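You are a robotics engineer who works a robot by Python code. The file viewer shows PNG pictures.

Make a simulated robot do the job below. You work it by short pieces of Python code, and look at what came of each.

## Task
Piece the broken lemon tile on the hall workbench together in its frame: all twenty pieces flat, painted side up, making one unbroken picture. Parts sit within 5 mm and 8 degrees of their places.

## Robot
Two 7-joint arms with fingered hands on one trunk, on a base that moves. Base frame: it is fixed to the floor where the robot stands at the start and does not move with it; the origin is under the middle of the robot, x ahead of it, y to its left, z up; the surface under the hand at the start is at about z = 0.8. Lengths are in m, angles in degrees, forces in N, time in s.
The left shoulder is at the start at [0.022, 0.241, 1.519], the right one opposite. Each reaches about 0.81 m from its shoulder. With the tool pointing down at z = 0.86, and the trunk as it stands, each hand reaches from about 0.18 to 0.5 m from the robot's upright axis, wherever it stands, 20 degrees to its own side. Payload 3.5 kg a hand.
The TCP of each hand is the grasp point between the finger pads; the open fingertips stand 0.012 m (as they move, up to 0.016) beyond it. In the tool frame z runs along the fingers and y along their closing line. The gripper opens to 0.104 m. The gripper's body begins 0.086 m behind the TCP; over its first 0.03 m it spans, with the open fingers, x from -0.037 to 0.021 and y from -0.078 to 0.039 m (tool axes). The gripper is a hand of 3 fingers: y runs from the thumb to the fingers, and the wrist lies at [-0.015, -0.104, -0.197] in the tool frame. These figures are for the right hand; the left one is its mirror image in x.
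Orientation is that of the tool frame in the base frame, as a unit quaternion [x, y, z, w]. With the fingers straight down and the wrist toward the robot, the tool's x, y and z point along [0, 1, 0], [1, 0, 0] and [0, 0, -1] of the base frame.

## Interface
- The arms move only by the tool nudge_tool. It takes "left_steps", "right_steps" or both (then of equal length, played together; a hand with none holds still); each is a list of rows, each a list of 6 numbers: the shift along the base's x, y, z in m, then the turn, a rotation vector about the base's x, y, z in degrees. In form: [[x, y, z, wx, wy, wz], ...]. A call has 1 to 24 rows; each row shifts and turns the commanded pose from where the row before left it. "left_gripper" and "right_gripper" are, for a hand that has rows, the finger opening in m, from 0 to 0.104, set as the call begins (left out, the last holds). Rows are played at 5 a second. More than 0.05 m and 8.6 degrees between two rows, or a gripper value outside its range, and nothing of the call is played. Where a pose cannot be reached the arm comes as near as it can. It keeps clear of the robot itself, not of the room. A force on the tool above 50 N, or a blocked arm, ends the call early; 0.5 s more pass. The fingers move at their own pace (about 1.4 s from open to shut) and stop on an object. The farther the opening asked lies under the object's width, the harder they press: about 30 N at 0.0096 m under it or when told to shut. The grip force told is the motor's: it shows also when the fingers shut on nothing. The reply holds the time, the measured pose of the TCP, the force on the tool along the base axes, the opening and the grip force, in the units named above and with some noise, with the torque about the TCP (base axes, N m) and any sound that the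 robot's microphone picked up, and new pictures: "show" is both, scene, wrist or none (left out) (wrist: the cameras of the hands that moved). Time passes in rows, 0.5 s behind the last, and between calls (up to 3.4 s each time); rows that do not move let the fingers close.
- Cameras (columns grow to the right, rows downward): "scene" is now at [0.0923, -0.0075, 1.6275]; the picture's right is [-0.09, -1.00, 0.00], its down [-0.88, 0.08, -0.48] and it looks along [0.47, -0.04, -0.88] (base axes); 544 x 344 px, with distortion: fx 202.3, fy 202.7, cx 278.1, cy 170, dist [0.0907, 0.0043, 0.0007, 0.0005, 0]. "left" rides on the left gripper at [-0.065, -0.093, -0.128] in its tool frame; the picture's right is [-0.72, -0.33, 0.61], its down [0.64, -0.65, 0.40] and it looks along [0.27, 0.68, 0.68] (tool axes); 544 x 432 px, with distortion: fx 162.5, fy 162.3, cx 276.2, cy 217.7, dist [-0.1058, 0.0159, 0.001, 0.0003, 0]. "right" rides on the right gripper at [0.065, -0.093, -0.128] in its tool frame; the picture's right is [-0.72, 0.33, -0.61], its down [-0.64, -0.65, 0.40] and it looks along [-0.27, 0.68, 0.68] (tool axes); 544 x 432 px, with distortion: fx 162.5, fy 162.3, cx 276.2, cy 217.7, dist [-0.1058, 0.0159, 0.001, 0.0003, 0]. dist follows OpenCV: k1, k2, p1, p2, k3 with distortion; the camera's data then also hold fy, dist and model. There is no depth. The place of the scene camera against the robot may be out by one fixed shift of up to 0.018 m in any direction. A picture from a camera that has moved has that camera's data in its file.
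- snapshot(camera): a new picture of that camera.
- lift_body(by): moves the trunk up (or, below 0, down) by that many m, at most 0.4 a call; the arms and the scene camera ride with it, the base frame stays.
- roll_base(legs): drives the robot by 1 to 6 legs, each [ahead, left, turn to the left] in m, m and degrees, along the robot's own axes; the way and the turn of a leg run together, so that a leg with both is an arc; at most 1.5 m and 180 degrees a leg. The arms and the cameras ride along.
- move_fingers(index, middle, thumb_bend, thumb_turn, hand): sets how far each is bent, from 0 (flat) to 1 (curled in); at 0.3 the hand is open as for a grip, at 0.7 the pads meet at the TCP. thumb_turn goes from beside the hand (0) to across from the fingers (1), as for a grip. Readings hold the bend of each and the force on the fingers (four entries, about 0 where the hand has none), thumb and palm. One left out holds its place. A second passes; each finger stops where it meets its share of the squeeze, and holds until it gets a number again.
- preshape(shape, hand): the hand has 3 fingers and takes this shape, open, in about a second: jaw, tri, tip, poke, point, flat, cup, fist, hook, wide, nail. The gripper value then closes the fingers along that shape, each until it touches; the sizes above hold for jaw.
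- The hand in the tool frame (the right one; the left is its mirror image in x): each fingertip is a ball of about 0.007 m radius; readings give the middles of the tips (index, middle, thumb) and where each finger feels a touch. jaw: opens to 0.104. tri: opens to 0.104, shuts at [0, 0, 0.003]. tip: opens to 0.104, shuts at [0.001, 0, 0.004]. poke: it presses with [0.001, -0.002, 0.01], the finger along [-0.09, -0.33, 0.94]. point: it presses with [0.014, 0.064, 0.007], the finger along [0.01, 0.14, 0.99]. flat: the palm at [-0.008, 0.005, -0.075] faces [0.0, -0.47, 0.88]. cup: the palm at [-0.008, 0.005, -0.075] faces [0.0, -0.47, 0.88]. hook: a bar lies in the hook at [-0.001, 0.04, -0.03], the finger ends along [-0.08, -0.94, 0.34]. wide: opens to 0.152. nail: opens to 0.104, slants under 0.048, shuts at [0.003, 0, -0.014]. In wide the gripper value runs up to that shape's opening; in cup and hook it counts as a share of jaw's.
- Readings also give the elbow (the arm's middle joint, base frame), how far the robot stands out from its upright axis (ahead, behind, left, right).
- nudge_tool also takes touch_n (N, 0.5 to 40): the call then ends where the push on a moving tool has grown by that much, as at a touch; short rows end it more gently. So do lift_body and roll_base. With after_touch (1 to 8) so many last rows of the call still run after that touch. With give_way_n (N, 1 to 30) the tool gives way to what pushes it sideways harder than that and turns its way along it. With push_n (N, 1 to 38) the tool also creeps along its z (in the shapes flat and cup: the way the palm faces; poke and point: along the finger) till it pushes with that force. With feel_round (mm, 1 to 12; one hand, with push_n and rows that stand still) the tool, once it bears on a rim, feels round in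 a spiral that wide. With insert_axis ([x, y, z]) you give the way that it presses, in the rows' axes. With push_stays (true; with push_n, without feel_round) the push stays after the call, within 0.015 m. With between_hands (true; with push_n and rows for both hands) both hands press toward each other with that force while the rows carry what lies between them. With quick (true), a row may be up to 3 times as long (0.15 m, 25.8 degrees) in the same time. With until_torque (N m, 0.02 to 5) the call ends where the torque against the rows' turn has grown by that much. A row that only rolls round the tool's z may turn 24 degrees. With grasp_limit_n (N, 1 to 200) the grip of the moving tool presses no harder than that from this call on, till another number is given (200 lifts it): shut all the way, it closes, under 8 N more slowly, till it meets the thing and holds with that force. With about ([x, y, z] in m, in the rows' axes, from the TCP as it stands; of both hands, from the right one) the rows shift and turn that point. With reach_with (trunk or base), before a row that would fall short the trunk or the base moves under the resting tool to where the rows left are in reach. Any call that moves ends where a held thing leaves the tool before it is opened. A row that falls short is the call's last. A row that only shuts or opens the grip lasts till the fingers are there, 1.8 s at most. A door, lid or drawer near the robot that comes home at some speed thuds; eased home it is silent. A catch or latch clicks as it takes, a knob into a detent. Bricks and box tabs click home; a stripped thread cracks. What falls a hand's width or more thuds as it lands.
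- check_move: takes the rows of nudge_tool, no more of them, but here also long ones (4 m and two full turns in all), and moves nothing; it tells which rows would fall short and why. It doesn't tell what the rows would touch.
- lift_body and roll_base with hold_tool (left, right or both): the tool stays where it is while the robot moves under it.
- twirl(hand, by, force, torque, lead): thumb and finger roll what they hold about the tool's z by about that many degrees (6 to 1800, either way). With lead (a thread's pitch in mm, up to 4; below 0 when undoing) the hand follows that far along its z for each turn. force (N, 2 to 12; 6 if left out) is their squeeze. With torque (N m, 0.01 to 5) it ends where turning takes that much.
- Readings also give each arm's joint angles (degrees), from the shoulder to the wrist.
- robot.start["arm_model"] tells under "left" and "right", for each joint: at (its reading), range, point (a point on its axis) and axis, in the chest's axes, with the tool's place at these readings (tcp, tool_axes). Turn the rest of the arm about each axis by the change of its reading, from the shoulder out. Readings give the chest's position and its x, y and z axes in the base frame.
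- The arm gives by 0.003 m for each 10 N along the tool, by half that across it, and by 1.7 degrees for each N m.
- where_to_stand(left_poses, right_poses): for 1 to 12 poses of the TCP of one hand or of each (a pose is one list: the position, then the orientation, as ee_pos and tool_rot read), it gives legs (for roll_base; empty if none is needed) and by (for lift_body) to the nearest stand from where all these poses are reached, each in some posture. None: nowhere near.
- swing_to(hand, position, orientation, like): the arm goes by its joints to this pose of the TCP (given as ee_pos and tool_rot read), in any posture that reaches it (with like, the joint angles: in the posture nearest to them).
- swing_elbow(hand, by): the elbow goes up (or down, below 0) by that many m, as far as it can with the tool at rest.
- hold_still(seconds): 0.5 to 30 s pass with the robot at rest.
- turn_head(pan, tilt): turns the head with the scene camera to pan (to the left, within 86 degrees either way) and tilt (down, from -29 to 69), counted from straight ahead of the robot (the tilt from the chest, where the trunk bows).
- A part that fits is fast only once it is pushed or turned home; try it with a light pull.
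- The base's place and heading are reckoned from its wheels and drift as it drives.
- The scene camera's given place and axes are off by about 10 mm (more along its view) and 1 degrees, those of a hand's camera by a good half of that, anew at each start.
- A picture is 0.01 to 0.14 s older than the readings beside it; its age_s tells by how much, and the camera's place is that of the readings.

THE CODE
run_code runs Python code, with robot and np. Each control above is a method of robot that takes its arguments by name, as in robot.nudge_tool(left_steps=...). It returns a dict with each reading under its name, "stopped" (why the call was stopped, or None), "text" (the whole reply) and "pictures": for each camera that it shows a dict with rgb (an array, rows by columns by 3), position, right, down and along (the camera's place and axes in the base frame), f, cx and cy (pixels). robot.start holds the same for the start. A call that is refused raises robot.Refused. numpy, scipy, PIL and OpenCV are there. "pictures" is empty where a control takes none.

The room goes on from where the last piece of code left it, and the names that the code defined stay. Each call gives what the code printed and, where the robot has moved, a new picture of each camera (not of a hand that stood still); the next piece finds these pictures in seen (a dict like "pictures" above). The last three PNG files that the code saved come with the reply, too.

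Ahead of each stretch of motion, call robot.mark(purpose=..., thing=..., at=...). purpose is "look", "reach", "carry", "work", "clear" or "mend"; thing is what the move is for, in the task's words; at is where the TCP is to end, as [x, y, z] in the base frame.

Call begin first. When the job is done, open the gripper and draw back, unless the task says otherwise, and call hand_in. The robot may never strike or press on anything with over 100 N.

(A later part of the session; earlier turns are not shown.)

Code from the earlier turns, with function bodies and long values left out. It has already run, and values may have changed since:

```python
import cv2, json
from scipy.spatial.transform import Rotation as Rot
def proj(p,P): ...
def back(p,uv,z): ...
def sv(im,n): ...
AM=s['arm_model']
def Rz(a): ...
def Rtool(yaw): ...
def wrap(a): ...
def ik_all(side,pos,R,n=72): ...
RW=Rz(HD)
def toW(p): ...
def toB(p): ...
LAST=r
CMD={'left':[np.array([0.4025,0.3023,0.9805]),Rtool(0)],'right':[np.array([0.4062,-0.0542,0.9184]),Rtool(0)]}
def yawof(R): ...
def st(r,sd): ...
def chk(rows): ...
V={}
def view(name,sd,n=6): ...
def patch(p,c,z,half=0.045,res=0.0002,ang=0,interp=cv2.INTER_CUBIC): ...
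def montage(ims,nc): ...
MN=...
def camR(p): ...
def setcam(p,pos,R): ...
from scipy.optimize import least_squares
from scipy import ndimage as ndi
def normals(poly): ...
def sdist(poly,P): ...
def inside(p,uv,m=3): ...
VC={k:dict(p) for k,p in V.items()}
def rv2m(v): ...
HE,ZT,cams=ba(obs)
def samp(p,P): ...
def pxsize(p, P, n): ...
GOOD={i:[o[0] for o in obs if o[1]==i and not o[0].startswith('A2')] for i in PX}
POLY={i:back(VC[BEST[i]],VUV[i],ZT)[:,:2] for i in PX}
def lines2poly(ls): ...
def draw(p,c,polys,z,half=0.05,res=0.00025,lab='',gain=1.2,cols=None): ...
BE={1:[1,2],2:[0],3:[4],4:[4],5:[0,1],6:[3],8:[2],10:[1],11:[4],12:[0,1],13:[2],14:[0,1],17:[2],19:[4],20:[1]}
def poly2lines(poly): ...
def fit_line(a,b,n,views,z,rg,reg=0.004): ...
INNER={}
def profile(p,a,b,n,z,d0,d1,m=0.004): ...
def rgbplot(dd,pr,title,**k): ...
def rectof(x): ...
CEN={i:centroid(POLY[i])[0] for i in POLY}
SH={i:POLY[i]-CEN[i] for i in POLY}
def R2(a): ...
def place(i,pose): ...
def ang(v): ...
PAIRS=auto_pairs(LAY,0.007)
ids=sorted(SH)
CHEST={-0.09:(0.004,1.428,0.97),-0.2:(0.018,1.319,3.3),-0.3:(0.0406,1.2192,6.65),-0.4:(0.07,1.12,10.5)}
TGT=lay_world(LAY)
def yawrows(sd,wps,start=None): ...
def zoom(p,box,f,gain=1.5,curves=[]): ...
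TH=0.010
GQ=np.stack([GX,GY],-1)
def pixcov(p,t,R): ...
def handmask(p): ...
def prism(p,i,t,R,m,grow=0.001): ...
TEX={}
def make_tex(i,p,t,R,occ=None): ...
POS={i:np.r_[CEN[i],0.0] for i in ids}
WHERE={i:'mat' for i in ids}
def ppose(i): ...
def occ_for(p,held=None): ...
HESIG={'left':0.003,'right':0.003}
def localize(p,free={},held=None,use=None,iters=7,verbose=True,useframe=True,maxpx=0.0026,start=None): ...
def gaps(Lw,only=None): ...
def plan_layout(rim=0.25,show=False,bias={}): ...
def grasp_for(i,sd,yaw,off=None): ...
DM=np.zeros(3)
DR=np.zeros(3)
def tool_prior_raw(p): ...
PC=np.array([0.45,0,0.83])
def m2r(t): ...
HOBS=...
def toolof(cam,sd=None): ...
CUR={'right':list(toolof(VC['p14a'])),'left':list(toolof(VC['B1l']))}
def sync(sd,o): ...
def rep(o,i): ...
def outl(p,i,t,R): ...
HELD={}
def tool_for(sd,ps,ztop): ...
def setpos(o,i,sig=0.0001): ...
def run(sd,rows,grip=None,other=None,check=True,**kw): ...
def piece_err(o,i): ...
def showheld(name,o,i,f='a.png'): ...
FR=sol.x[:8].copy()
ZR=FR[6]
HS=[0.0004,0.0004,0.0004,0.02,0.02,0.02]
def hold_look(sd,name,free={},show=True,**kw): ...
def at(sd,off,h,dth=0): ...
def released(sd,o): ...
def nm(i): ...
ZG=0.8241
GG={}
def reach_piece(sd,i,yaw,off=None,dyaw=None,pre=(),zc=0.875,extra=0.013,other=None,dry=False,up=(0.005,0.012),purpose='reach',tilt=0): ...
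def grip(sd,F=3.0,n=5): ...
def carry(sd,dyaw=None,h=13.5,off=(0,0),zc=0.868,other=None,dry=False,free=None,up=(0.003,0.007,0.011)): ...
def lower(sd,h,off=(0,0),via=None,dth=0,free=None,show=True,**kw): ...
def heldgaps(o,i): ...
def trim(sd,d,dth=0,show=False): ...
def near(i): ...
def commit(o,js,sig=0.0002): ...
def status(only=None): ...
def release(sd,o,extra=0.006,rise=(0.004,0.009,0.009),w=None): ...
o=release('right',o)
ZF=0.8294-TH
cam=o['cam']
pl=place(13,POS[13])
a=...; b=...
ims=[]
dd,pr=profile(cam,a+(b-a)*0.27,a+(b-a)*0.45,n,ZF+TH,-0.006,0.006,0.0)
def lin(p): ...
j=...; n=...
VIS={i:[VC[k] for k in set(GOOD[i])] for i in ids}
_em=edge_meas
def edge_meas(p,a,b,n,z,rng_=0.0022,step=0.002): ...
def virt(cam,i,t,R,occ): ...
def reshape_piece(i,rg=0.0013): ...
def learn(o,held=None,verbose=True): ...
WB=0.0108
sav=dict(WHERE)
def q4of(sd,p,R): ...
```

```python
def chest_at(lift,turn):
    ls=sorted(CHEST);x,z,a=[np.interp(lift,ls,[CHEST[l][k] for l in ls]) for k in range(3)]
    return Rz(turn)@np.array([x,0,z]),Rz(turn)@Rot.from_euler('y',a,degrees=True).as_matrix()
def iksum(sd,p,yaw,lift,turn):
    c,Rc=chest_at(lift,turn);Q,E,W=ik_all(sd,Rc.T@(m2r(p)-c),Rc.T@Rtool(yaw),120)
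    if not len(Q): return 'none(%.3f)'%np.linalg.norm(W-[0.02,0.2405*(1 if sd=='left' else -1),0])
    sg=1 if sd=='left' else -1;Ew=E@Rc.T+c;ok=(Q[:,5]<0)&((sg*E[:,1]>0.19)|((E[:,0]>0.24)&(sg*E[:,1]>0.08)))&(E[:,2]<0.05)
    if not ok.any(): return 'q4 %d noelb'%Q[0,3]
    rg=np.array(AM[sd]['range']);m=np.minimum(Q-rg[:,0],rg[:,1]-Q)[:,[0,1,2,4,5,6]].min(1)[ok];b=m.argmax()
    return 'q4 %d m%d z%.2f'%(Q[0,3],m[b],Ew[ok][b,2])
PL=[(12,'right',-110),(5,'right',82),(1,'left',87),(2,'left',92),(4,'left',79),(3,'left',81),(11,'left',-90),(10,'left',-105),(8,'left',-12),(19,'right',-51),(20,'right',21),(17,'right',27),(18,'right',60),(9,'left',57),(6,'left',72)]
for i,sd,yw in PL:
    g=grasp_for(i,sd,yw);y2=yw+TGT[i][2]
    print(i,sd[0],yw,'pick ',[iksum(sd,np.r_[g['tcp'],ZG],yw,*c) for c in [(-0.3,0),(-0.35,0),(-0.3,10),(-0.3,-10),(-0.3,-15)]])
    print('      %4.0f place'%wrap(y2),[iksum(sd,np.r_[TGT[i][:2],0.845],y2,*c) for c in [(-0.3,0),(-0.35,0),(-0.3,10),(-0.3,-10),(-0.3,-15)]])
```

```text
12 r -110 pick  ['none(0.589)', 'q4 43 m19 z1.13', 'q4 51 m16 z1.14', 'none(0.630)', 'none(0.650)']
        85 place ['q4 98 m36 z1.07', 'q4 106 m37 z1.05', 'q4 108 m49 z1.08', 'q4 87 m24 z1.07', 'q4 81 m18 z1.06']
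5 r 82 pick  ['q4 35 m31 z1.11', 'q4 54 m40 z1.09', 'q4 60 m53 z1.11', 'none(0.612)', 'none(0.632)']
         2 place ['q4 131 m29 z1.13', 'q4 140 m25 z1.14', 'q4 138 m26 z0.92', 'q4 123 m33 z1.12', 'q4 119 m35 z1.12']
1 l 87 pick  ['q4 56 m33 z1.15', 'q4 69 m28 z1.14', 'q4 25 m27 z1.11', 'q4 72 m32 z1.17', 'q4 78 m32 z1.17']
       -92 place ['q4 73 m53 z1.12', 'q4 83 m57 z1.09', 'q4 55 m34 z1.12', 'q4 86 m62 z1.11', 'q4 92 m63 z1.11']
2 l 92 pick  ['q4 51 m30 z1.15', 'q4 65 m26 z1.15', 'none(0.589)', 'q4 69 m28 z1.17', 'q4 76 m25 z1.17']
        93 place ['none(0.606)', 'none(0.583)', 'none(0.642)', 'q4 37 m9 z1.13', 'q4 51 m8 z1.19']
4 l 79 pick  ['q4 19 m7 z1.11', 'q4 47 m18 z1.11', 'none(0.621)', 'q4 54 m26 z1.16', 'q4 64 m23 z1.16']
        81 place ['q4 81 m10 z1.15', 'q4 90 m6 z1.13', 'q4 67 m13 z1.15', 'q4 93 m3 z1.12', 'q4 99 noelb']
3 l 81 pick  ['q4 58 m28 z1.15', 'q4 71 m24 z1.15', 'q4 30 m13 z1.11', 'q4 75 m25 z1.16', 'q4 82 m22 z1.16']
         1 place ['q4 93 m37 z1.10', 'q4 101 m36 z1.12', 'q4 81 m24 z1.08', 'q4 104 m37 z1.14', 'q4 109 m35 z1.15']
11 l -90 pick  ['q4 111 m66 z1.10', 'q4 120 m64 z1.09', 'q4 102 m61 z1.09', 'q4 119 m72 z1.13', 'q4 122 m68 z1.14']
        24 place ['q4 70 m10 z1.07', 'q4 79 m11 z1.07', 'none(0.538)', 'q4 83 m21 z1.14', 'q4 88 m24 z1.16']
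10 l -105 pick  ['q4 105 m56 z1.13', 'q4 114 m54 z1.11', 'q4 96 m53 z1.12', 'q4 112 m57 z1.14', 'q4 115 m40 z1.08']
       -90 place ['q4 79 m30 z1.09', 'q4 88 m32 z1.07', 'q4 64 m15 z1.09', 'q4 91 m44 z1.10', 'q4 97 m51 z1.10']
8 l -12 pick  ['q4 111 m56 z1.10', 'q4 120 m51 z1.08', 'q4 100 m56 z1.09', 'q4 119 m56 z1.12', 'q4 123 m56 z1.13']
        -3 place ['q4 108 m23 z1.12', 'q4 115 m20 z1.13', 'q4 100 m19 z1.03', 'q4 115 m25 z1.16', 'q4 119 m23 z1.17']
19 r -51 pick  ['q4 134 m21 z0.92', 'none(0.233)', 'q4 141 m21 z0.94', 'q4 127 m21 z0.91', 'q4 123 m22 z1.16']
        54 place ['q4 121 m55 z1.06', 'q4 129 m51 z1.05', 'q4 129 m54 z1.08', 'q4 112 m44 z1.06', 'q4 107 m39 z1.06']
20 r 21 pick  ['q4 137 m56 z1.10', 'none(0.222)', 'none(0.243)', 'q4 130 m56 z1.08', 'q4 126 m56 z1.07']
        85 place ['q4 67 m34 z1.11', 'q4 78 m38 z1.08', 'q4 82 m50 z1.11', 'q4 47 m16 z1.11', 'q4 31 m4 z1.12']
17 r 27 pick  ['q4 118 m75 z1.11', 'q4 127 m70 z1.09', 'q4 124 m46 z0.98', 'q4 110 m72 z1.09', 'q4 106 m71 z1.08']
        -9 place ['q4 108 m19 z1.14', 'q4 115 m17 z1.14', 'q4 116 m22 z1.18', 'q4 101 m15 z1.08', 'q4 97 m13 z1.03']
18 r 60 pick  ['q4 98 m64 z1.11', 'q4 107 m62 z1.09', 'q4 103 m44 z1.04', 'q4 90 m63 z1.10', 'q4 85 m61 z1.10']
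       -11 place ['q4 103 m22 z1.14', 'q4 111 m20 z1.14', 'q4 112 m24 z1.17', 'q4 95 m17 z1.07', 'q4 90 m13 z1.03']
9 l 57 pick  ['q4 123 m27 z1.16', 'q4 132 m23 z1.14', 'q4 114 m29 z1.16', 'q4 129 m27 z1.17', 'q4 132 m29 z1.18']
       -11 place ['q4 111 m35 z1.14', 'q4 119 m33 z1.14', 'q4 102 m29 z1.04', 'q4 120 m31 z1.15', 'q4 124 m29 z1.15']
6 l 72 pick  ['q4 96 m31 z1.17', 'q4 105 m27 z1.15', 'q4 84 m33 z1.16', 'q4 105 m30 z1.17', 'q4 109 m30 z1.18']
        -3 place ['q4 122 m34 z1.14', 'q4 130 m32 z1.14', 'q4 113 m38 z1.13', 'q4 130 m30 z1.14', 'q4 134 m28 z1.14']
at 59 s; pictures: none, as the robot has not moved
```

```python
EP=0;EPOCH={h[0]:0 for h in HOBS};DD={0:np.r_[DM,DR]}
def addobs(k,o):
    HOBS.append((k,V[k]['side'],tool_prior_raw(V[k]),o['cam']['position'],camR(o['cam'])));VC[k]=o['cam'];EPOCH[k]=EP
def calib(show=False):
    global DM,DR
    def res(x,show=False):
        he={'left':x[:6],'right':x[6:12]};out=[]
        for k,sd,(t,R),cp,cR in HOBS:
            d=x[12:18].copy()
            for e in range(1,EPOCH[k]+1): d+=x[12+6*e:18+6*e]
            dr=rv2m(d[3:]);t=dr@(t-PC)+PC+d[:3];R=dr@R;m,Rm=MN[sd];Rt=cR@(rv2m(he[sd][3:])@Rm).T
            e=np.r_[cp-Rt@(m+he[sd][:3])-t,Rot.from_matrix(Rt@R.T).as_rotvec()];out.append(e/np.array([0.0006]*3+[0.002]*3))
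            if show and EPOCH[k]==EP: print(k,np.round(e[:3]*1e3,1),end=' | ')
        for sd in he: out.append(he[sd]/np.array([0.004]*3+[0.008]*3))
        out.append(x[15:18]/0.002);out.append([x[14]/0.0002])
        for e in range(1,EP+1): out.append(x[12+6*e:18+6*e]/[0.003,0.003,0.0003,0.0005,0.0005,0.005])
        return np.concatenate(out)
    sol=least_squares(res,np.zeros(18+6*EP),loss='soft_l1',x_scale=0.001);x=sol.x;sg=np.sqrt(np.diag(np.linalg.inv(sol.jac.T@sol.jac)))
    if show: res(x,True);print()
    HE['left'][:6]=x[:6];HE['right'][:6]=x[6:12];d=x[12:].reshape(-1,6).sum(0);DM=d[:3];DR=d[3:]
    for j,sd in enumerate(['left','right']): HESIG[sd]=max(0.0004,sg[6*j:6*j+2].max())
    print('mounts',np.round(x[:3]*1e3,1),np.round(x[6:9]*1e3,1),'DM',np.round(DM*1e3,1),'DR',np.round(np.degrees(DR),2))
def turn_base(a,thing,hold='both'):
    global LAST,EP
    robot.mark(purpose='reach',thing=thing,at=LAST['right_ee_pos'])
    r=robot.roll_base(legs=[[0,0,a]],**({'hold_tool':hold} if hold else {}));LAST=r;EP+=1
    print(r['robot x, y, heading'],r['stands out'])
    for sd in CMD: st(r,sd)
    os_={}
    for sd in CMD:
        HESIG[sd]=0.004;k='b%d%s'%(len(V),sd[0]);p=view(k,sd);p['cmd']=None;o=localize(p,free={HELD[sd][0]:(1,1)} if False else {},held=(HELD[sd]+[HS]) if sd in HELD else None);addobs(k,o);os_[sd]=o
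    calib(True)
    for sd in CMD: CUR[sd]=list(toolof(os_[sd]['cam']));CMD[sd]=[m2r(CUR[sd][0]),rv2m(DR).T@CUR[sd][1]]
    return os_
os_=turn_base(8,nm(12))
```

```text
[0.0933, -0.1174, 18.0] [0.637, 0.24, 0.408, 0.345]
left t 60.4 stop None pos [0.5214 0.3598 0.9045] err mm [ 1.4 -0.2 -0.5] rot err [-0.16  0.    0.15] yaw 10.2 
   F [-0.1, -0.1, 0.9] w 0.072 g 0.1 q [33.7, 20.9, -9.1, 99.5, 17.5, -86.1, 13.7] elb [0.165 0.369 0.977] 
   tips [[-0.0061, 0.0421, 0.004], [0.0111, 0.0424, 0.0036], [0.0, -0.0419, 0.0031]] ff [0.0, 0.0, 0.0, 0.0, 0.0, 0.1] chest [0.042  0.0055 1.2172]
right t 60.4 stop None pos [ 0.5112 -0.0769  0.8652] err mm [-0.7  0.1  1.7] rot err [0.38 0.32 0.02] yaw -83.5 
   F [-0.2, -0.5, 0.3] w 0.043 g 0.0 q [77.6, 13.5, -91.6, 78.1, 57.5, -113.7, 156.4] elb [ 0.383 -0.229  1.117] 
   tips [[0.0059, 0.0279, 0.0038], [-0.0116, 0.0278, 0.0046], [0.0, -0.0285, 0.0036]] ff [0.0, 0.1, 0.0, 0.0, 0.0, 0.0] chest [0.042  0.0055 1.2172]
cam shift [0.03 0.67 0.62] [0.04 0.09 0.22] sig [0.22 0.2  0.13] step 0.000 frame ([2, 0, 0, 2], np.float64(0.31))
  1[-0.0,0.0,-0.1d r0.06 f0.8] 2[-0.0,0.0,0.0d r0.06 f0.8] 3[-0.0,0.0,-0.0d r0.05 f0.8] 4[-0.0,-0.0,-0.0d r0.05 f0.8] 6[0.0,-0.0,-0.1d r0.07 f0.7] 7[0.0,0.0,0.0d r0.05 f0.9] 8[-0.0,-0.0,0.0d r0.09 f0.7] 9[0.0,0.0,0.0d r0.06 f0.9]
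cam shift [ 0.47  1.54 -1.41] [ 0.04 -0.1   0.01] sig [0.25 0.25 0.22] step 0.001 frame ([0, 0, 18, 0], np.float64(0.12))
  5[-0.0,0.0,-0.0d r0.05 f0.9] 12[-0.0,-0.0,-0.0d r0.18 f0.8] 13[0.1,-0.0,0.1d r0.09 f0.6] 14[0.0,0.1,-0.1d r0.13 f0.5]
b34l [-0.  -0.2  0.4] | b35r [ 0.   0.3 -1.4] | 
mounts [-1.3  3.9  0.3] [-0.8  3.9 -0.1] DM [-3.6  2.6 -0.1] DR [ 0.09 -0.08  0.1 ]
at 60 s; pictures: scene
```

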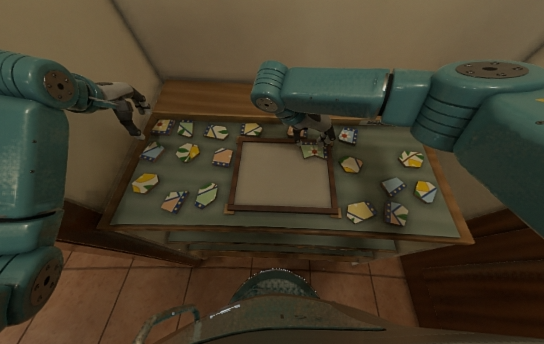

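```python
rows=reach_piece('right',12,-110,zc=0.864,up=(),dry=True)
g=GG['right'];a=np.r_[g['tcp'],ZG];y2=-110+TGT[12][2]+360;b=np.r_[TGT[12][:2],0.838];u_=np.array([0,0,0.03]);print(y2)
print(chk({'right':yawrows('right',[(a+u_,-110),(a,-110),(a+u_,-110),((a+b)/2+u_,(y2-110)/2),(b+u_,y2),(b,y2)],start=(CUR['right'][0],yawof(CUR['right'][1])))}))
```

```text
{'i': 12, 'sd': 'right', 'yaw': -110, 'off': np.float64(-0.001), 'tcp': array([ 0.5724, -0.2025]), 'w': np.float64(0.049), 'dy': np.float64(-0.0016), 'angs': [5, 5, 9], 'worst': np.float64(8.619489021071196)}
clear mm {12: (4.5, 6)} rows 12
every row is in reach
right fingertips at the last pose, as now bent (base frame): [[0.702, -0.246, 0.822], [0.685, -0.243, 0.822], [0.705, -0.189, 0.822]]
84.91105256963328
every row is in reach
right fingertips at the last pose, as now bent (base frame): [[0.432, 0.066, 0.835], [0.449, 0.068, 0.835], [0.443, 0.01, 0.836]]
at 60 s; pictures: scene
```

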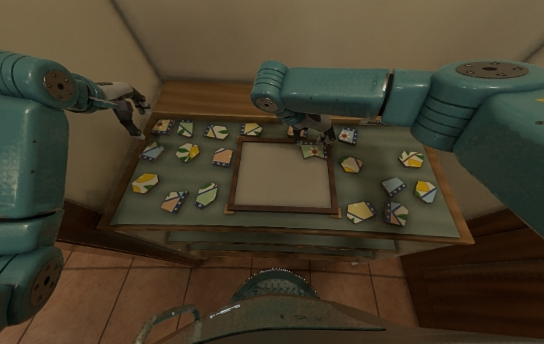

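```python
ZG=0.8242
o=reach_piece('right',12,-109,zc=0.864,up=())
```

```text
{'i': 12, 'sd': 'right', 'yaw': -109, 'off': np.float64(-0.001), 'tcp': array([ 0.5724, -0.2025]), 'w': np.float64(0.049), 'dy': np.float64(-0.0013), 'angs': [4, 4, 10], 'worst': np.float64(9.619489021071185)}
clear mm {12: (4.6, 6)} rows 12
right t 62.9 stop None pos [ 0.5756 -0.2045  0.8238] err mm [-0.3  0.6 -1. ] rot err [0.07 0.21 0.1 ] yaw -109.0 
   F [1.1, 0.4, 0.3] w 0.0596 g 0.0 q [76.1, 16.5, -90.2, 47.2, 60.7, -105.0, 149.7] elb [ 0.378 -0.249  1.111] 
   tips [[0.0062, 0.0383, 0.0041], [-0.0111, 0.0382, 0.0038], [-0.0003, -0.0385, 0.0031]] ff [0.0, 0.0, 0.0, 0.0, 0.1, 0.0] chest [0.0415 0.0035 1.2183]
cam shift [ 0.22  0.03 -0.59] [-0.17  0.1  -0.  ] sig [0.27 0.4  0.38] step 0.002 frame ([0, 13, 0, 0], np.float64(0.17))
  12[-0.0,-0.3,0.0d r0.14 f0.7] 13[-0.0,0.1,0.2d r0.06 f0.7] 14[0.0,-0.1,0.1d r0.08 f0.8]
tool error mm [ 0.28 -0.34 -0.23] [-0.01  0.22  0.22] None
at 63 s; pictures: scene, right
```

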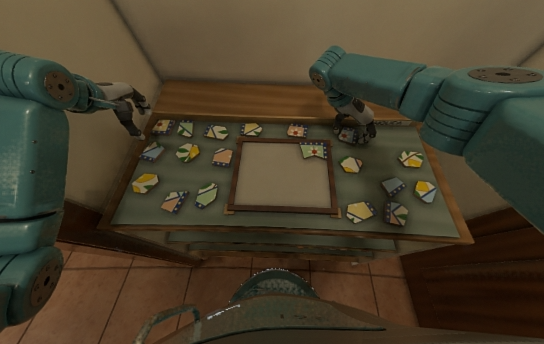

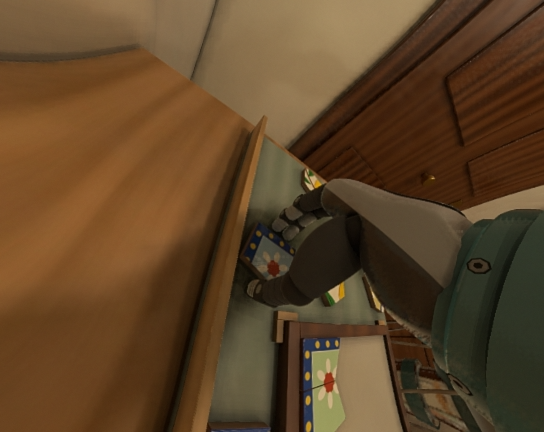

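```python
def held_ok(sd):
    ff=LAST[sd+'_finger forces'];t=LAST.get(sd+'_touch') or [None]*3
    ok=ff[4]>1.8 and min(ff[0],ff[1])>0.3 and all(a is not None for a in t[:3]) and max(a[2] for a in t[:3])<0.0062
    if not ok: print('GRIP NOT OK',ff,t)
    return ok
o=grip('right',4.0)
if held_ok('right'):
    dy=wrap(yawof(at('right',(0,0),13)[1])-yawof(CUR['right'][1]))%360;print(dy)
    rows=carry('right',dyaw=dy,h=10,dry=True)
```

```text
right t 64.9 stop None pos [ 0.5743 -0.2043  0.8248] err mm [-1.7  0.7 -0.2] rot err [0.07 0.21 0.1 ] yaw -109.0 
   F [-0.3, 0.3, 0.6] w 0.0458 g 4.3 q [76.1, 16.4, -90.1, 47.2, 60.7, -105.0, 149.7] elb [ 0.378 -0.249  1.111] 
   tips [[0.0069, 0.0281, 0.0036], [-0.011, 0.0299, 0.0045], [0.0002, -0.0314, 0.0023]] ff [2.2, 1.8, 0.1, 0.0, 3.9, 0.0] chest [0.0415 0.0035 1.2183]
[[0.0067, 0.0231, 0.0045], [-0.0108, 0.024, 0.004], [-0.0002, -0.0261, 0.0031]]
cam shift [ 0.2   0.26 -0.69] [-0.11  0.08  0.01] sig [0.29 0.41 0.4 ] step 0.001 frame ([0, 13, 0, 0], np.float64(0.16))
  12[0.0,1.4,0.2d r0.15 f0.5] 13[-0.1,0.0,0.2d r0.07 f0.7] 14[0.0,-0.1,0.1d r0.08 f0.8]
in hand [-1.63 -0.86  2.48] tool [ 0.5727 -0.2026  0.8239]
194.69796803180486
clear mm {} rows 38
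every row is in reach
right fingertips at the last pose, as now bent (base frame): [[0.43, 0.067, 0.84], [0.447, 0.071, 0.84], [0.442, 0.009, 0.841]]
at 65 s; pictures: scene, right, a.png
```

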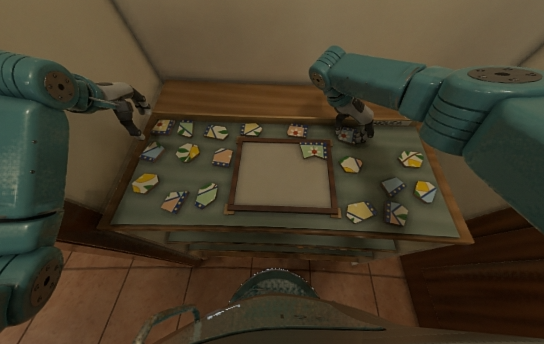

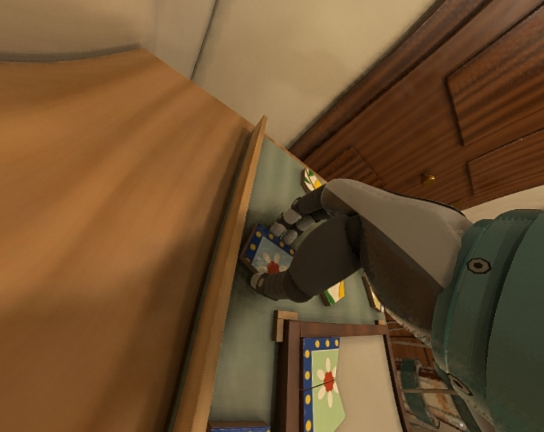

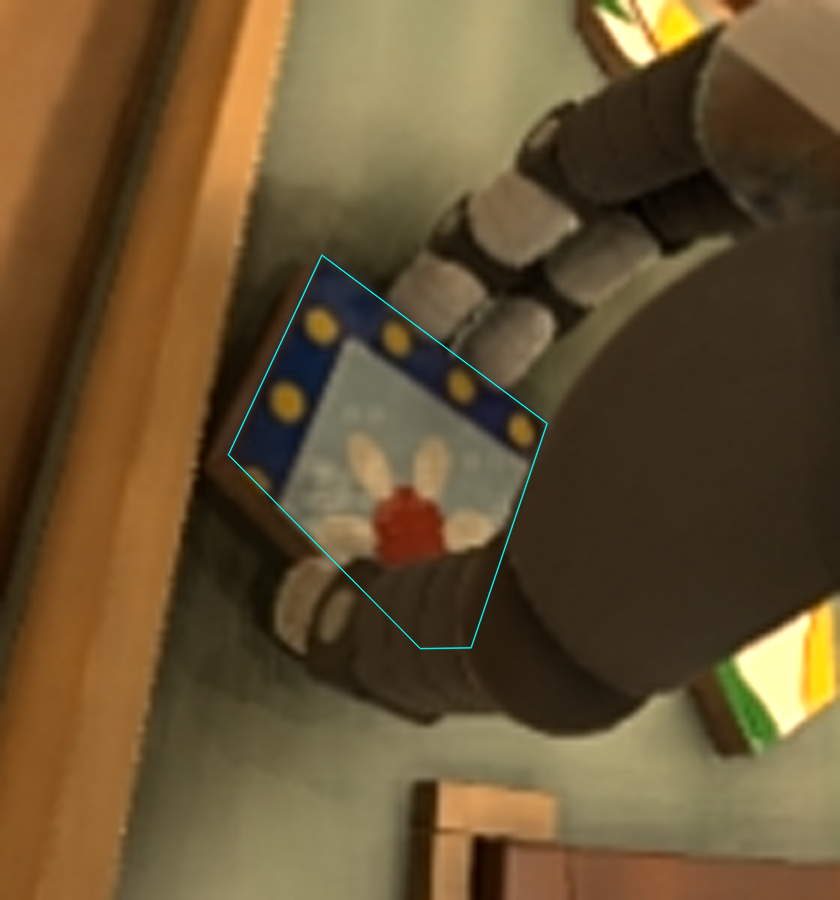

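```python
o=carry('right',dyaw=dy,h=10,off=(0.5,-0.5))
if o: heldgaps(o,12);learn(o,(12,)+o['heldW'])
```

```text
clear mm {} rows 38
right t 73.1 stop None pos [0.3615 0.0946 0.8456] err mm [-1.6  1.2  2.6] rot err [ 0.19 -0.08 -0.04] yaw 85.6 
   F [0.4, 0.2, -0.3] w 0.0437 g 4.4 q [99.5, 12.8, -128.4, 107.3, 44.9, -20.9, 48.9] elb [ 0.399 -0.234  1.212] 
   tips [[0.0069, 0.0281, 0.0036], [-0.011, 0.0299, 0.0045], [0.0002, -0.0314, 0.0023]] ff [2.2, 1.7, 0.0, 0.0, 3.8, 0.0] chest [0.0422 0.0062 1.2166]
[[0.0061, 0.0224, 0.004], [-0.011, 0.0236, 0.0043], [-0.0008, -0.0251, 0.0029]]
cam shift [-0.45  0.55 -0.08] [ 0.14 -0.03 -0.06] sig [0.23 0.48 0.37] step 0.003 frame ([17, 0, 13, 0], np.float64(0.18))
  4[-0.0,-0.0,-0.0d r0.20 f0.8] 10[-0.0,0.0,0.0d r0.20 f0.8] 11[0.0,-0.0,0.0d r0.07 f0.6]
  held moved (world axes) [-0.3   0.12 -0.35] [0.29 0.43 0.08] rel 0.19 frac 0.52 sig [0.16 0.22 0.3  0.51 0.54 0.34]
piece 12 vs target: xy mm [-0.72  0.35] bottom over floor 10.57 rot [ 0.65  0.37 -0.27]
gaps {(12, 'N'): [-0.5, -0.3], (12, 'L'): [-0.3, 0.0]}
at 73 s; pictures: scene, right, a.png
```

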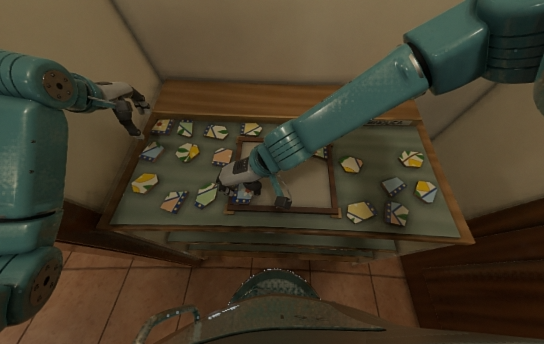

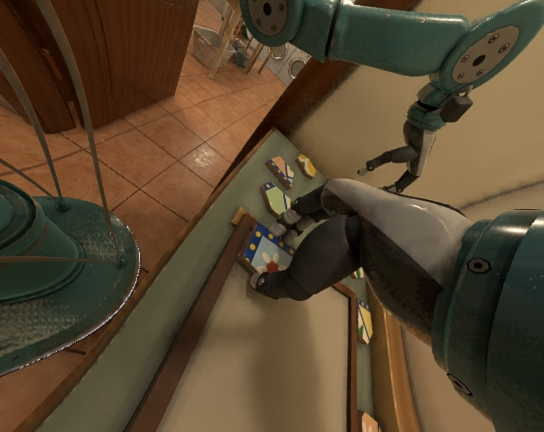

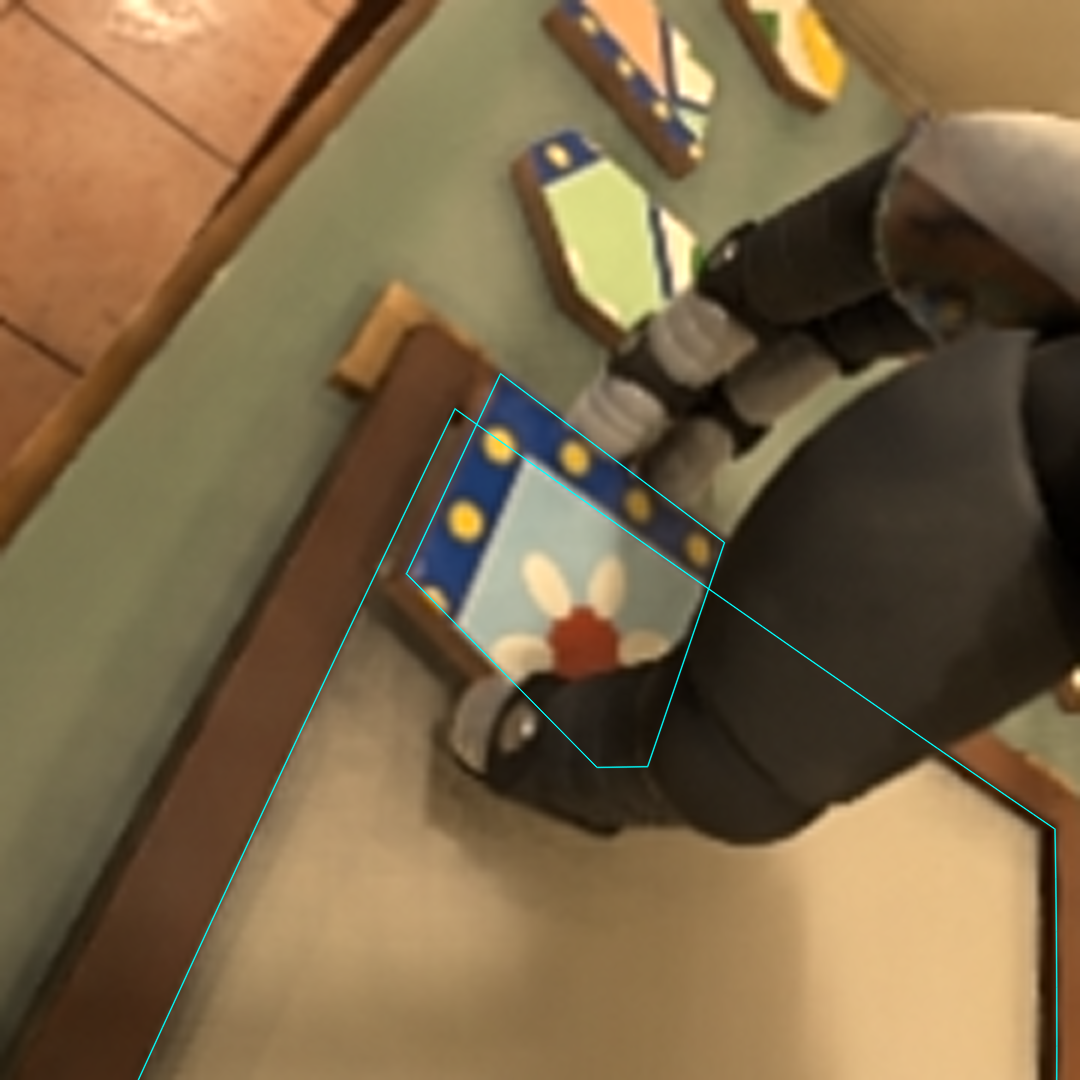

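```python
RWID=0.01387
def frame_pts(p,occ,rg=0.002):
    occ=occ.copy()
    for i in ids:
        if WHERE[i]=='frame': prism(p,i,*ppose(i),occ,0.0015)
    occ=cv2.dilate(occ,np.ones((5,5),np.uint8));cp=p['position'];out=[]
    for outer in (False,True):
        rc=rectof(FR) if not outer else rectof(np.r_[FR[:3],FR[3]+RWID,FR[4]+RWID]);n4,_=normals(rc)
        for j in range(4):
            a,b=rc[j],rc[(j+1)%4];tn=(cp[:2]-a)@n4[j]/(cp[2]-ZR);ins=tn<0;L=np.linalg.norm(b-a);e=(b-a)/L
            if outer and tn>0.02: continue
            kind='O' if outer else ('in' if tn<-0.02 else 'top');z=FR[5] if kind=='in' else ZR
            if kind=='in' and tn>-0.25: continue
            m0=0.03 if outer else 0.006
            for s_ in np.arange(m0,L-m0+1e-4,0.008):
                P=np.r_[a+e*s_,z];uv=proj(p,P)
                if not inside(p,uv,6) or occ[int(uv[1]),int(uv[0])] or (P-cp)@p['along']<0.3*np.linalg.norm(P-cp): continue
                ps=pxsize(p,P,n4[j])
                if ps>0.0035: continue
                W=rg+2.5*ps;dd=np.arange(-W,W,0.00005);Q=P[:2]+np.linspace(-0.003,0.003,9)[:,None,None]*e+dd[None,:,None]*n4[j]
                pr=samp(p,np.concatenate([Q,np.full(Q.shape[:2]+(1,),z)],-1)).mean(0)
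                if kind=='in': sg=-pr.mean(1);thr=10
                else:
                    bg=pr[-10:].mean(0) if outer else pr[:10].mean(0);fg=pr[:10].mean(0) if outer else pr[-10:].mean(0);k=bg[0]/bg[1]
                    if not ((0.9<k<1.13) if outer else (1.08<k<1.33)) or fg[0]/fg[1]<1.33: continue
                    sg=(pr[:,0]-k*pr[:,1])*(-1 if outer else 1);thr=2.5
                g=ndi.gaussian_filter1d(sg,max(2,(0.25 if kind=='in' else 0.6)*ps/0.00005),order=1)*ps/0.00005;g[np.abs(dd)>rg]=0;m=g.argmax()
                if g[m]<thr or abs(dd[m])>rg-1e-4: continue
                out.append((j,kind,P,dd[m],ps,n4[j]))
    return out
KB={'in':FR[7],'top':0.0,'O':0.0}
def frame_info(p,occ,rg=0.002):
    pts=frame_pts(p,occ,rg)
    if not pts: return None
    Js=[];rs=[];ws=[];cnt=[0]*4;cp=p['position']
    for j,kind,P,d,ps,n in pts:
        r=P-cp;n3=np.r_[n,0];nn=n3-np.array([0,0,1.])*(r@n3)/r[2]
        Js.append(np.r_[nn,np.cross(r,nn)]);rs.append(d+KB[kind]*ps);ws.append(1/(0.25*ps+0.0002)**2);cnt[j]+=1
    return np.array(Js),np.array(rs),np.array(ws),cnt
sav=dict(WHERE);FO2=[];kc=list(V)[-1];VC[kc]=o['cam']
for k in ['A1r','A3r','A1l','A3l','B1r','p14a','p14e','p14h','p14k','c13_29',kc]:
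    for j in (12,13,14): WHERE[j]='hand'
    if k in('p14k','c13_29',kc): WHERE[14]='frame'
    if k==kc: WHERE[13]='frame'
    oc=handmask(VC[k])
    if k==kc: oc=occ_for(VC[k],(12,)+o['heldW'])
    if k in('p14h','c13_29'): cv2.circle(oc,(272,252),40,1,-1)
    pts=frame_pts(VC[k],oc)
    for j in range(4):
        for kind in KB:
            q=[t for t in pts if t[0]==j and t[1]==kind]
            if len(q)>3: FO2.append((k,j,kind,proj(VC[k],np.array([t[2]+np.r_[t[5],0]*t[3] for t in q])),np.array([t[4] for t in q])))
WHERE.update(sav)
def fres2(x,show=False):
    rc=rectof(x);n,_=normals(rc);out=[]
    for k,j,kind,uv,ps in FO2:
        P=back(VC[k],uv,x[5] if kind=='in' else x[6])[:,:2];r=(P-rc[j])@n[j]+{'in':x[7],'top':x[9],'O':x[10]}[kind]*ps-(x[8] if kind=='O' else 0)
        if show: print(k,j,kind,len(r),'%.2f'%(np.median(r)*1e3),end='; ')
        out.append(r/(0.1*ps+0.0001))
    return np.concatenate(out+[[x[7]/0.05,x[9]/0.02,x[10]/0.02]])
sol=least_squares(fres2,np.r_[FR[:8],RWID,0,0],loss='cauchy',x_scale=0.001);fres2(sol.x,True);print();print(np.round(sol.x*1e3,2),np.round(FR*1e3,2))
```

```text
A1r 0 in 30 -0.03; A1r 0 O 17 -0.19; A1r 1 in 17 -0.29; A1r 1 O 10 -0.44; A1r 2 top 30 -0.10; A1r 3 in 24 -0.04; A1r 3 O 20 -0.11; A3r 0 in 28 0.11; A3r 0 O 10 0.15; A3r 1 in 8 -0.18; A3r 2 top 29 -0.16; A3r 3 in 24 0.02; A3r 3 O 18 -0.04; A1l 0 in 30 -0.14; A1l 0 O 18 -0.10; A1l 1 in 14 0.20; A1l 1 O 11 0.23; A1l 2 top 15 0.15; A1l 3 top 24 0.09; A3l 0 in 30 0.14; A3l 0 O 17 -0.06; A3l 1 in 8 0.20; A3l 1 O 5 0.43; A3l 2 top 8 0.15; A3l 3 top 24 0.14; B1r 0 in 30 0.02; B1r 0 O 18 -0.03; B1r 1 top 24 -0.08; B1r 1 O 22 0.07; p14a 0 in 30 0.10; p14a 0 O 12 -0.04; p14a 1 top 24 -0.00; p14a 2 in 7 -1.52; p14a 3 in 4 -0.65; p14e 0 in 30 0.03; p14e 0 O 11 -0.06; p14e 1 top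 24 0.07; p14h 1 top 17 0.08; p14h 2 in 30 0.16; p14h 2 O 27 0.05; p14k 0 in 6 -0.59; p14k 1 top 16 -0.12; p14k 2 in 30 0.11; p14k 2 O 27 -0.02; c13_29 0 top 15 0.17; c13_29 2 in 19 0.04; c13_29 2 O 17 0.51; c12_38 0 in 18 -0.51; c12_38 0 O 9 0.35; c12_38 2 top 15 0.11; 
[ 433.46   -5.18    8.19  100.38  125.32  819.86  824.74   35.57   14.03 -112.43   -1.69] [433.48  -5.13   7.53 100.59 125.45 819.91 824.39 142.27]
at 73 s; pictures: none, as the robot has not moved
```

```python
FR=sol.x[:8].copy();RWID=sol.x[8];KB={'in':sol.x[7],'top':sol.x[9],'O':sol.x[10]};ZR=FR[6]
o=hold_look('right',kc,show=False);status();plan_layout(rim=0.35);heldgaps(o,12)
def at(sd,off,h,dth=0,level=False):
    i,ht,hR=HELD[sd];ps=TGT[i]+np.r_[np.array(off)*1e-3,dth]
    if level: return tool_for(sd,ps,ZF+TH+h*1e-3)
    Rc=CUR[sd][1];Rp=Rc@hR;R=Rz(wrap(ps[2]-ang(Rp[:2,0])))@Rc
    mid=ht-0.5*TH*hR[:,2]
    return np.r_[ps[:2],ZF+0.5*TH+h*1e-3]-R@mid,R
o=lower('right',5.6,off=(0.15,-0.15),via=(0.5,-0.5))
```

```text
cam shift [-0.34  0.5   0.14] [ 0.11 -0.02 -0.03] sig [0.21 0.47 0.36] step 0.002 frame ([27, 0, 15, 0], np.float64(0.24))
  4[-0.0,-0.0,-0.0d r0.20 f0.8] 10[-0.0,0.0,0.0d r0.20 f0.8] 11[0.0,-0.0,0.0d r0.07 f0.6]
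  held moved (world axes) [ 0.02  0.1  -0.21] [0.17 0.28 0.14] rel 0.19 frac 0.52 sig [0.16 0.22 0.3  0.51 0.53 0.34]
piece 12 vs target: xy mm [-0.66  0.36] bottom over floor 10.51 rot [ 0.79  0.67 -0.11]
gaps {(13, 14): [0.9, 1.3], (13, 'F'): [0.6, 0.5], (14, 'F'): [0.2, 0.1], (14, 'R'): [0.2, -0.0]}
planned gaps min -0.12 mean 0.75 max 2.17
gaps {(12, 'N'): [-0.6, -0.5], (12, 'L'): [-0.5, -0.3]}
right t 74.3 stop None pos [0.3636 0.0927 0.8402] err mm [-0.4  0.1  2.2] rot err [ 0.06 -0.18  0.28] yaw 86.0 
   F [-0.3, -0.5, -0.5] w 0.0437 g 4.2 q [99.2, 12.6, -129.0, 106.5, 45.0, -19.8, 48.1] elb [ 0.396 -0.234  1.207] 
   tips [[0.0069, 0.0281, 0.0036], [-0.011, 0.0299, 0.0045], [0.0002, -0.0314, 0.0023]] ff [2.2, 1.7, 0.0, 0.0, 3.8, 0.0] chest [0.0423 0.0062 1.2166]
[[0.0057, 0.0224, 0.0035], [-0.0112, 0.0245, 0.0044], [-0.0013, -0.025, 0.0035]] [0.1, -0.56, -0.28]
cam shift [ 0.31 -0.17 -0.17] [ 0.03 -0.07 -0.04] sig [0.21 0.47 0.36] step 0.001 frame ([27, 0, 15, 0], np.float64(0.29))
  4[0.0,-0.0,0.0d r0.20 f0.8] 10[-0.0,0.0,0.0d r0.20 f0.8] 11[0.0,0.0,0.0d r0.08 f0.6]
  held moved (world axes) [ 0.03  0.08 -0.16] [0.15 0.13 0.06] rel 0.19 frac 0.52 sig [0.16 0.22 0.3  0.51 0.54 0.35]
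piece 12 vs target: xy mm [ 1.04 -0.94] bottom over floor 5.61 rot [0.9  0.8  0.38]
gaps {(12, 'N'): [1.2, 1.0], (12, 'L'): [1.2, 0.9]}
at 74 s; pictures: scene, right, a.png
```

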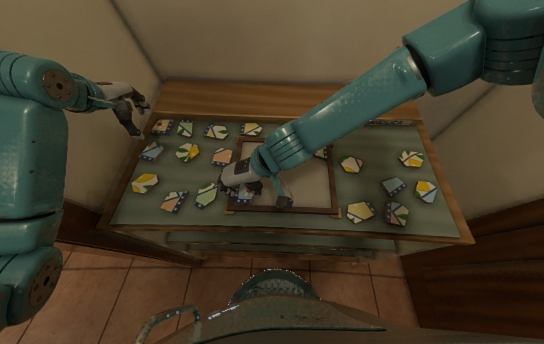

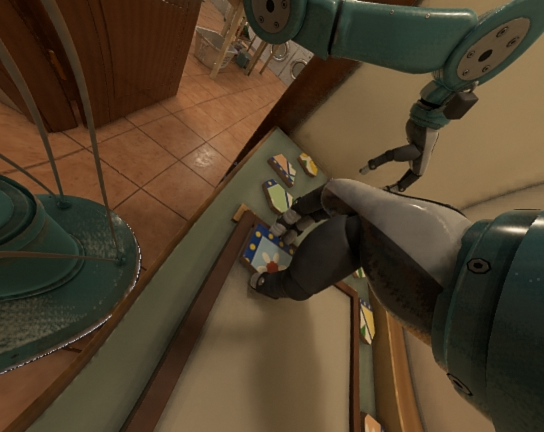

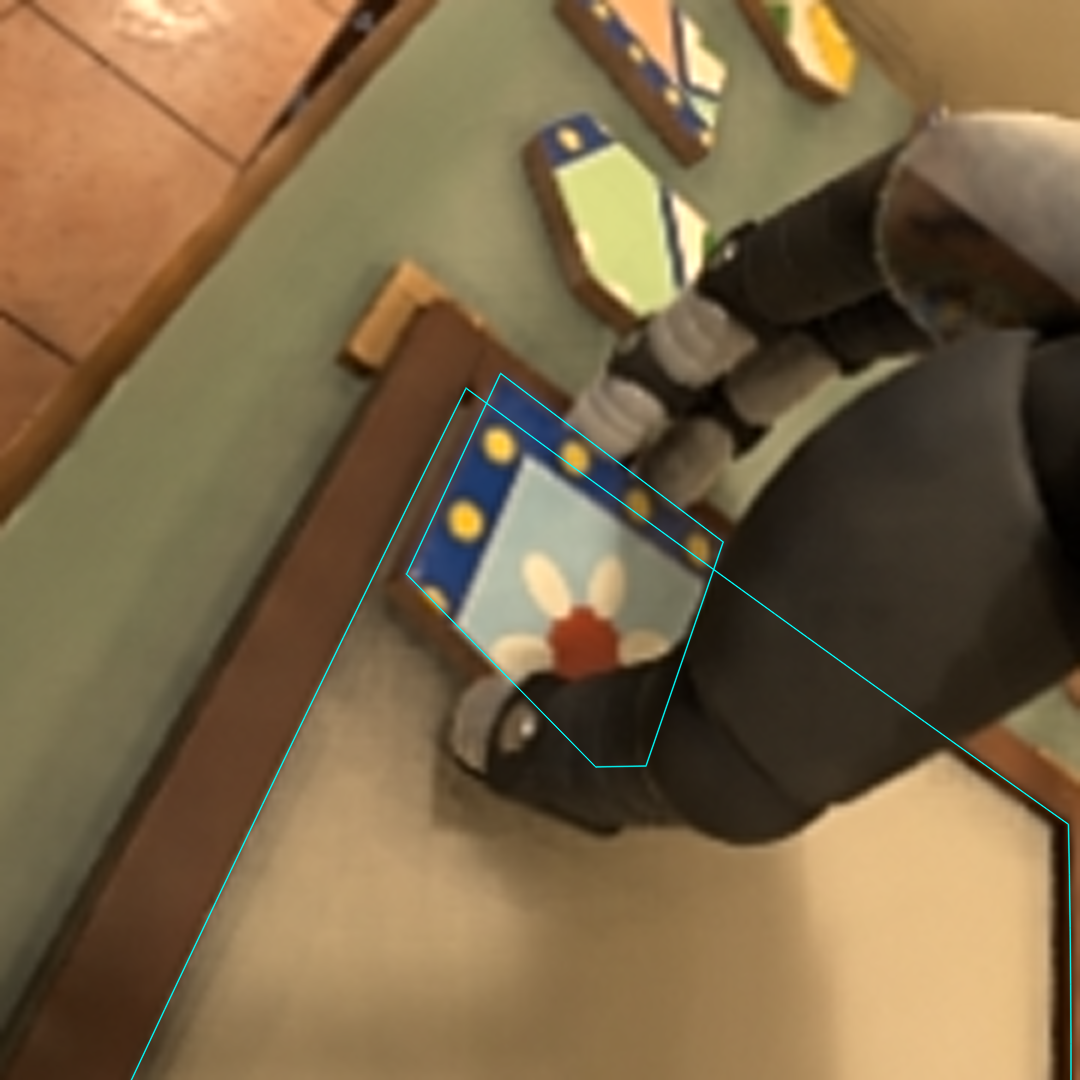

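```python
def hold_look(sd,name,free={},show=True,**kw):
    i=HELD[sd][0];p=V[name] if name in V else view(name,sd);o=localize(p,held=[i,*HELD[sd+'0'],HS],free=free,**kw);sync(sd,o);HELD[sd][1:]=o['held'][1:]
    piece_err(o,i)
    if show: showheld(name,o,i)
    return o
def perr(o,i):
    t,R=o['heldW'];m=t-0.5*TH*R[:,2];return np.r_[(m[:2]-TGT[i][:2])*1e3,(m[2]-0.5*TH-ZF)*1e3,wrap(ang(R[:2,0])-TGT[i][2])]
o=hold_look('right',o['name'],show=False);e=perr(o,12);print(e)
o=trim('right',(-e[0]+0.1,-e[1]-0.1,0),-e[3]);print(perr(o,12))
```

```text
cam shift [ 0.31 -0.17 -0.17] [ 0.03 -0.07 -0.04] sig [0.21 0.47 0.36] step 0.001 frame ([27, 0, 15, 0], np.float64(0.29))
  4[0.0,-0.0,0.0d r0.20 f0.8] 10[-0.0,0.0,0.0d r0.20 f0.8] 11[0.0,0.0,0.0d r0.08 f0.6]
  held moved (world axes) [-0.32  0.1  -0.33] [0.31 0.44 0.07] rel 0.19 frac 0.52 sig [0.16 0.22 0.3  0.51 0.54 0.35]
piece 12 vs target: xy mm [ 0.97 -1.15] bottom over floor 5.99 rot [0.6  0.39 0.18]
[ 0.9311 -1.0977  5.9919  0.1783]
right t 75.0 stop None pos [0.363  0.0936 0.8399] err mm [-0.2 -0.   1.9] rot err [ 0.06 -0.18  0.46] yaw 86.0 
   F [-0.5, 0.6, -1.2] w 0.0437 g 3.7 q [99.1, 12.6, -128.8, 106.5, 44.8, -20.1, 48.2] elb [ 0.401 -0.232  1.209] 
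   tips [[0.0069, 0.0281, 0.0036], [-0.011, 0.0299, 0.0045], [0.0002, -0.0314, 0.0023]] ff [2.2, 1.6, 0.0, 0.0, 3.8, 0.0] chest [0.0423 0.0061 1.2166]
[[0.0064, 0.0226, 0.0036], [-0.0117, 0.024, 0.0038], [-0.0005, -0.0253, 0.0038]] [0.46, -0.02, -0.28]
cam shift [ 0.04 -0.32 -0.1 ] [ 0.05 -0.03  0.01] sig [0.21 0.47 0.36] step 0.003 frame ([28, 0, 14, 0], np.float64(0.12))
  4[-0.0,-0.0,0.0d r0.20 f0.8] 10[-0.0,0.0,0.0d r0.20 f0.8] 11[0.0,0.0,0.0d r0.08 f0.6]
  held moved (world axes) [-0.32  0.1  -0.34] [0.3  0.44 0.05] rel 0.19 frac 0.52 sig [0.16 0.22 0.3  0.51 0.55 0.35]
piece 12 vs target: xy mm [-0.07 -0.13] bottom over floor 5.83 rot [0.59 0.41 0.15]
gaps {(12, 'N'): [0.1, 0.0], (12, 'L'): [0.3, 0.2]}
[-0.1044 -0.0738  5.8256  0.1503]
at 75 s; pictures: scene
```

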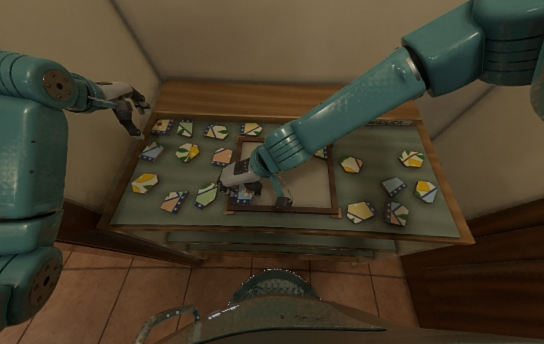

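```python
o=release('right',o)
```

```text
right t 77.5 stop None pos [0.3619 0.0937 0.8621] err mm [-1.3  0.1  2.1] rot err [ 0.06 -0.18  0.46] yaw 86.0 
   F [-0.4, 0.9, 0.0] w 0.0541 g 0.0 q [103.0, 12.8, -128.7, 109.2, 47.8, -20.1, 48.2] elb [ 0.397 -0.236  1.232] 
   tips [[0.0064, 0.0342, 0.0036], [-0.0109, 0.0355, 0.0044], [0.0002, -0.0361, 0.003]] ff [0.0, 0.1, 0.0, 0.0, 0.1, 0.0] chest [0.0423 0.0062 1.2166]
12 [0.3609 0.0949 0.8298] [  -0.55    0.23 -164.25] sig [0.25 0.38 0.56 0.46 0.4  0.2 ]
cam shift [-0.28  0.05 -0.26] [ 0.07 -0.02 -0.  ] sig [0.24 0.42 0.34] step 0.002 frame ([28, 0, 14, 7], np.float64(0.13))
  4[-0.0,-0.0,-0.0d r0.18 f0.8] 10[-0.0,0.0,0.0d r0.19 f0.8] 11[0.0,-0.0,-0.0d r0.08 f0.6] 12[0.2,-0.0,0.5d r0.14 f0.7]
shift on release [ 0.18 -0.    0.54]
gaps {(12, 'N'): [0.5, 0.1], (12, 'L'): [0.7, 0.1]}
at 78 s; pictures: scene, right, a.png
```

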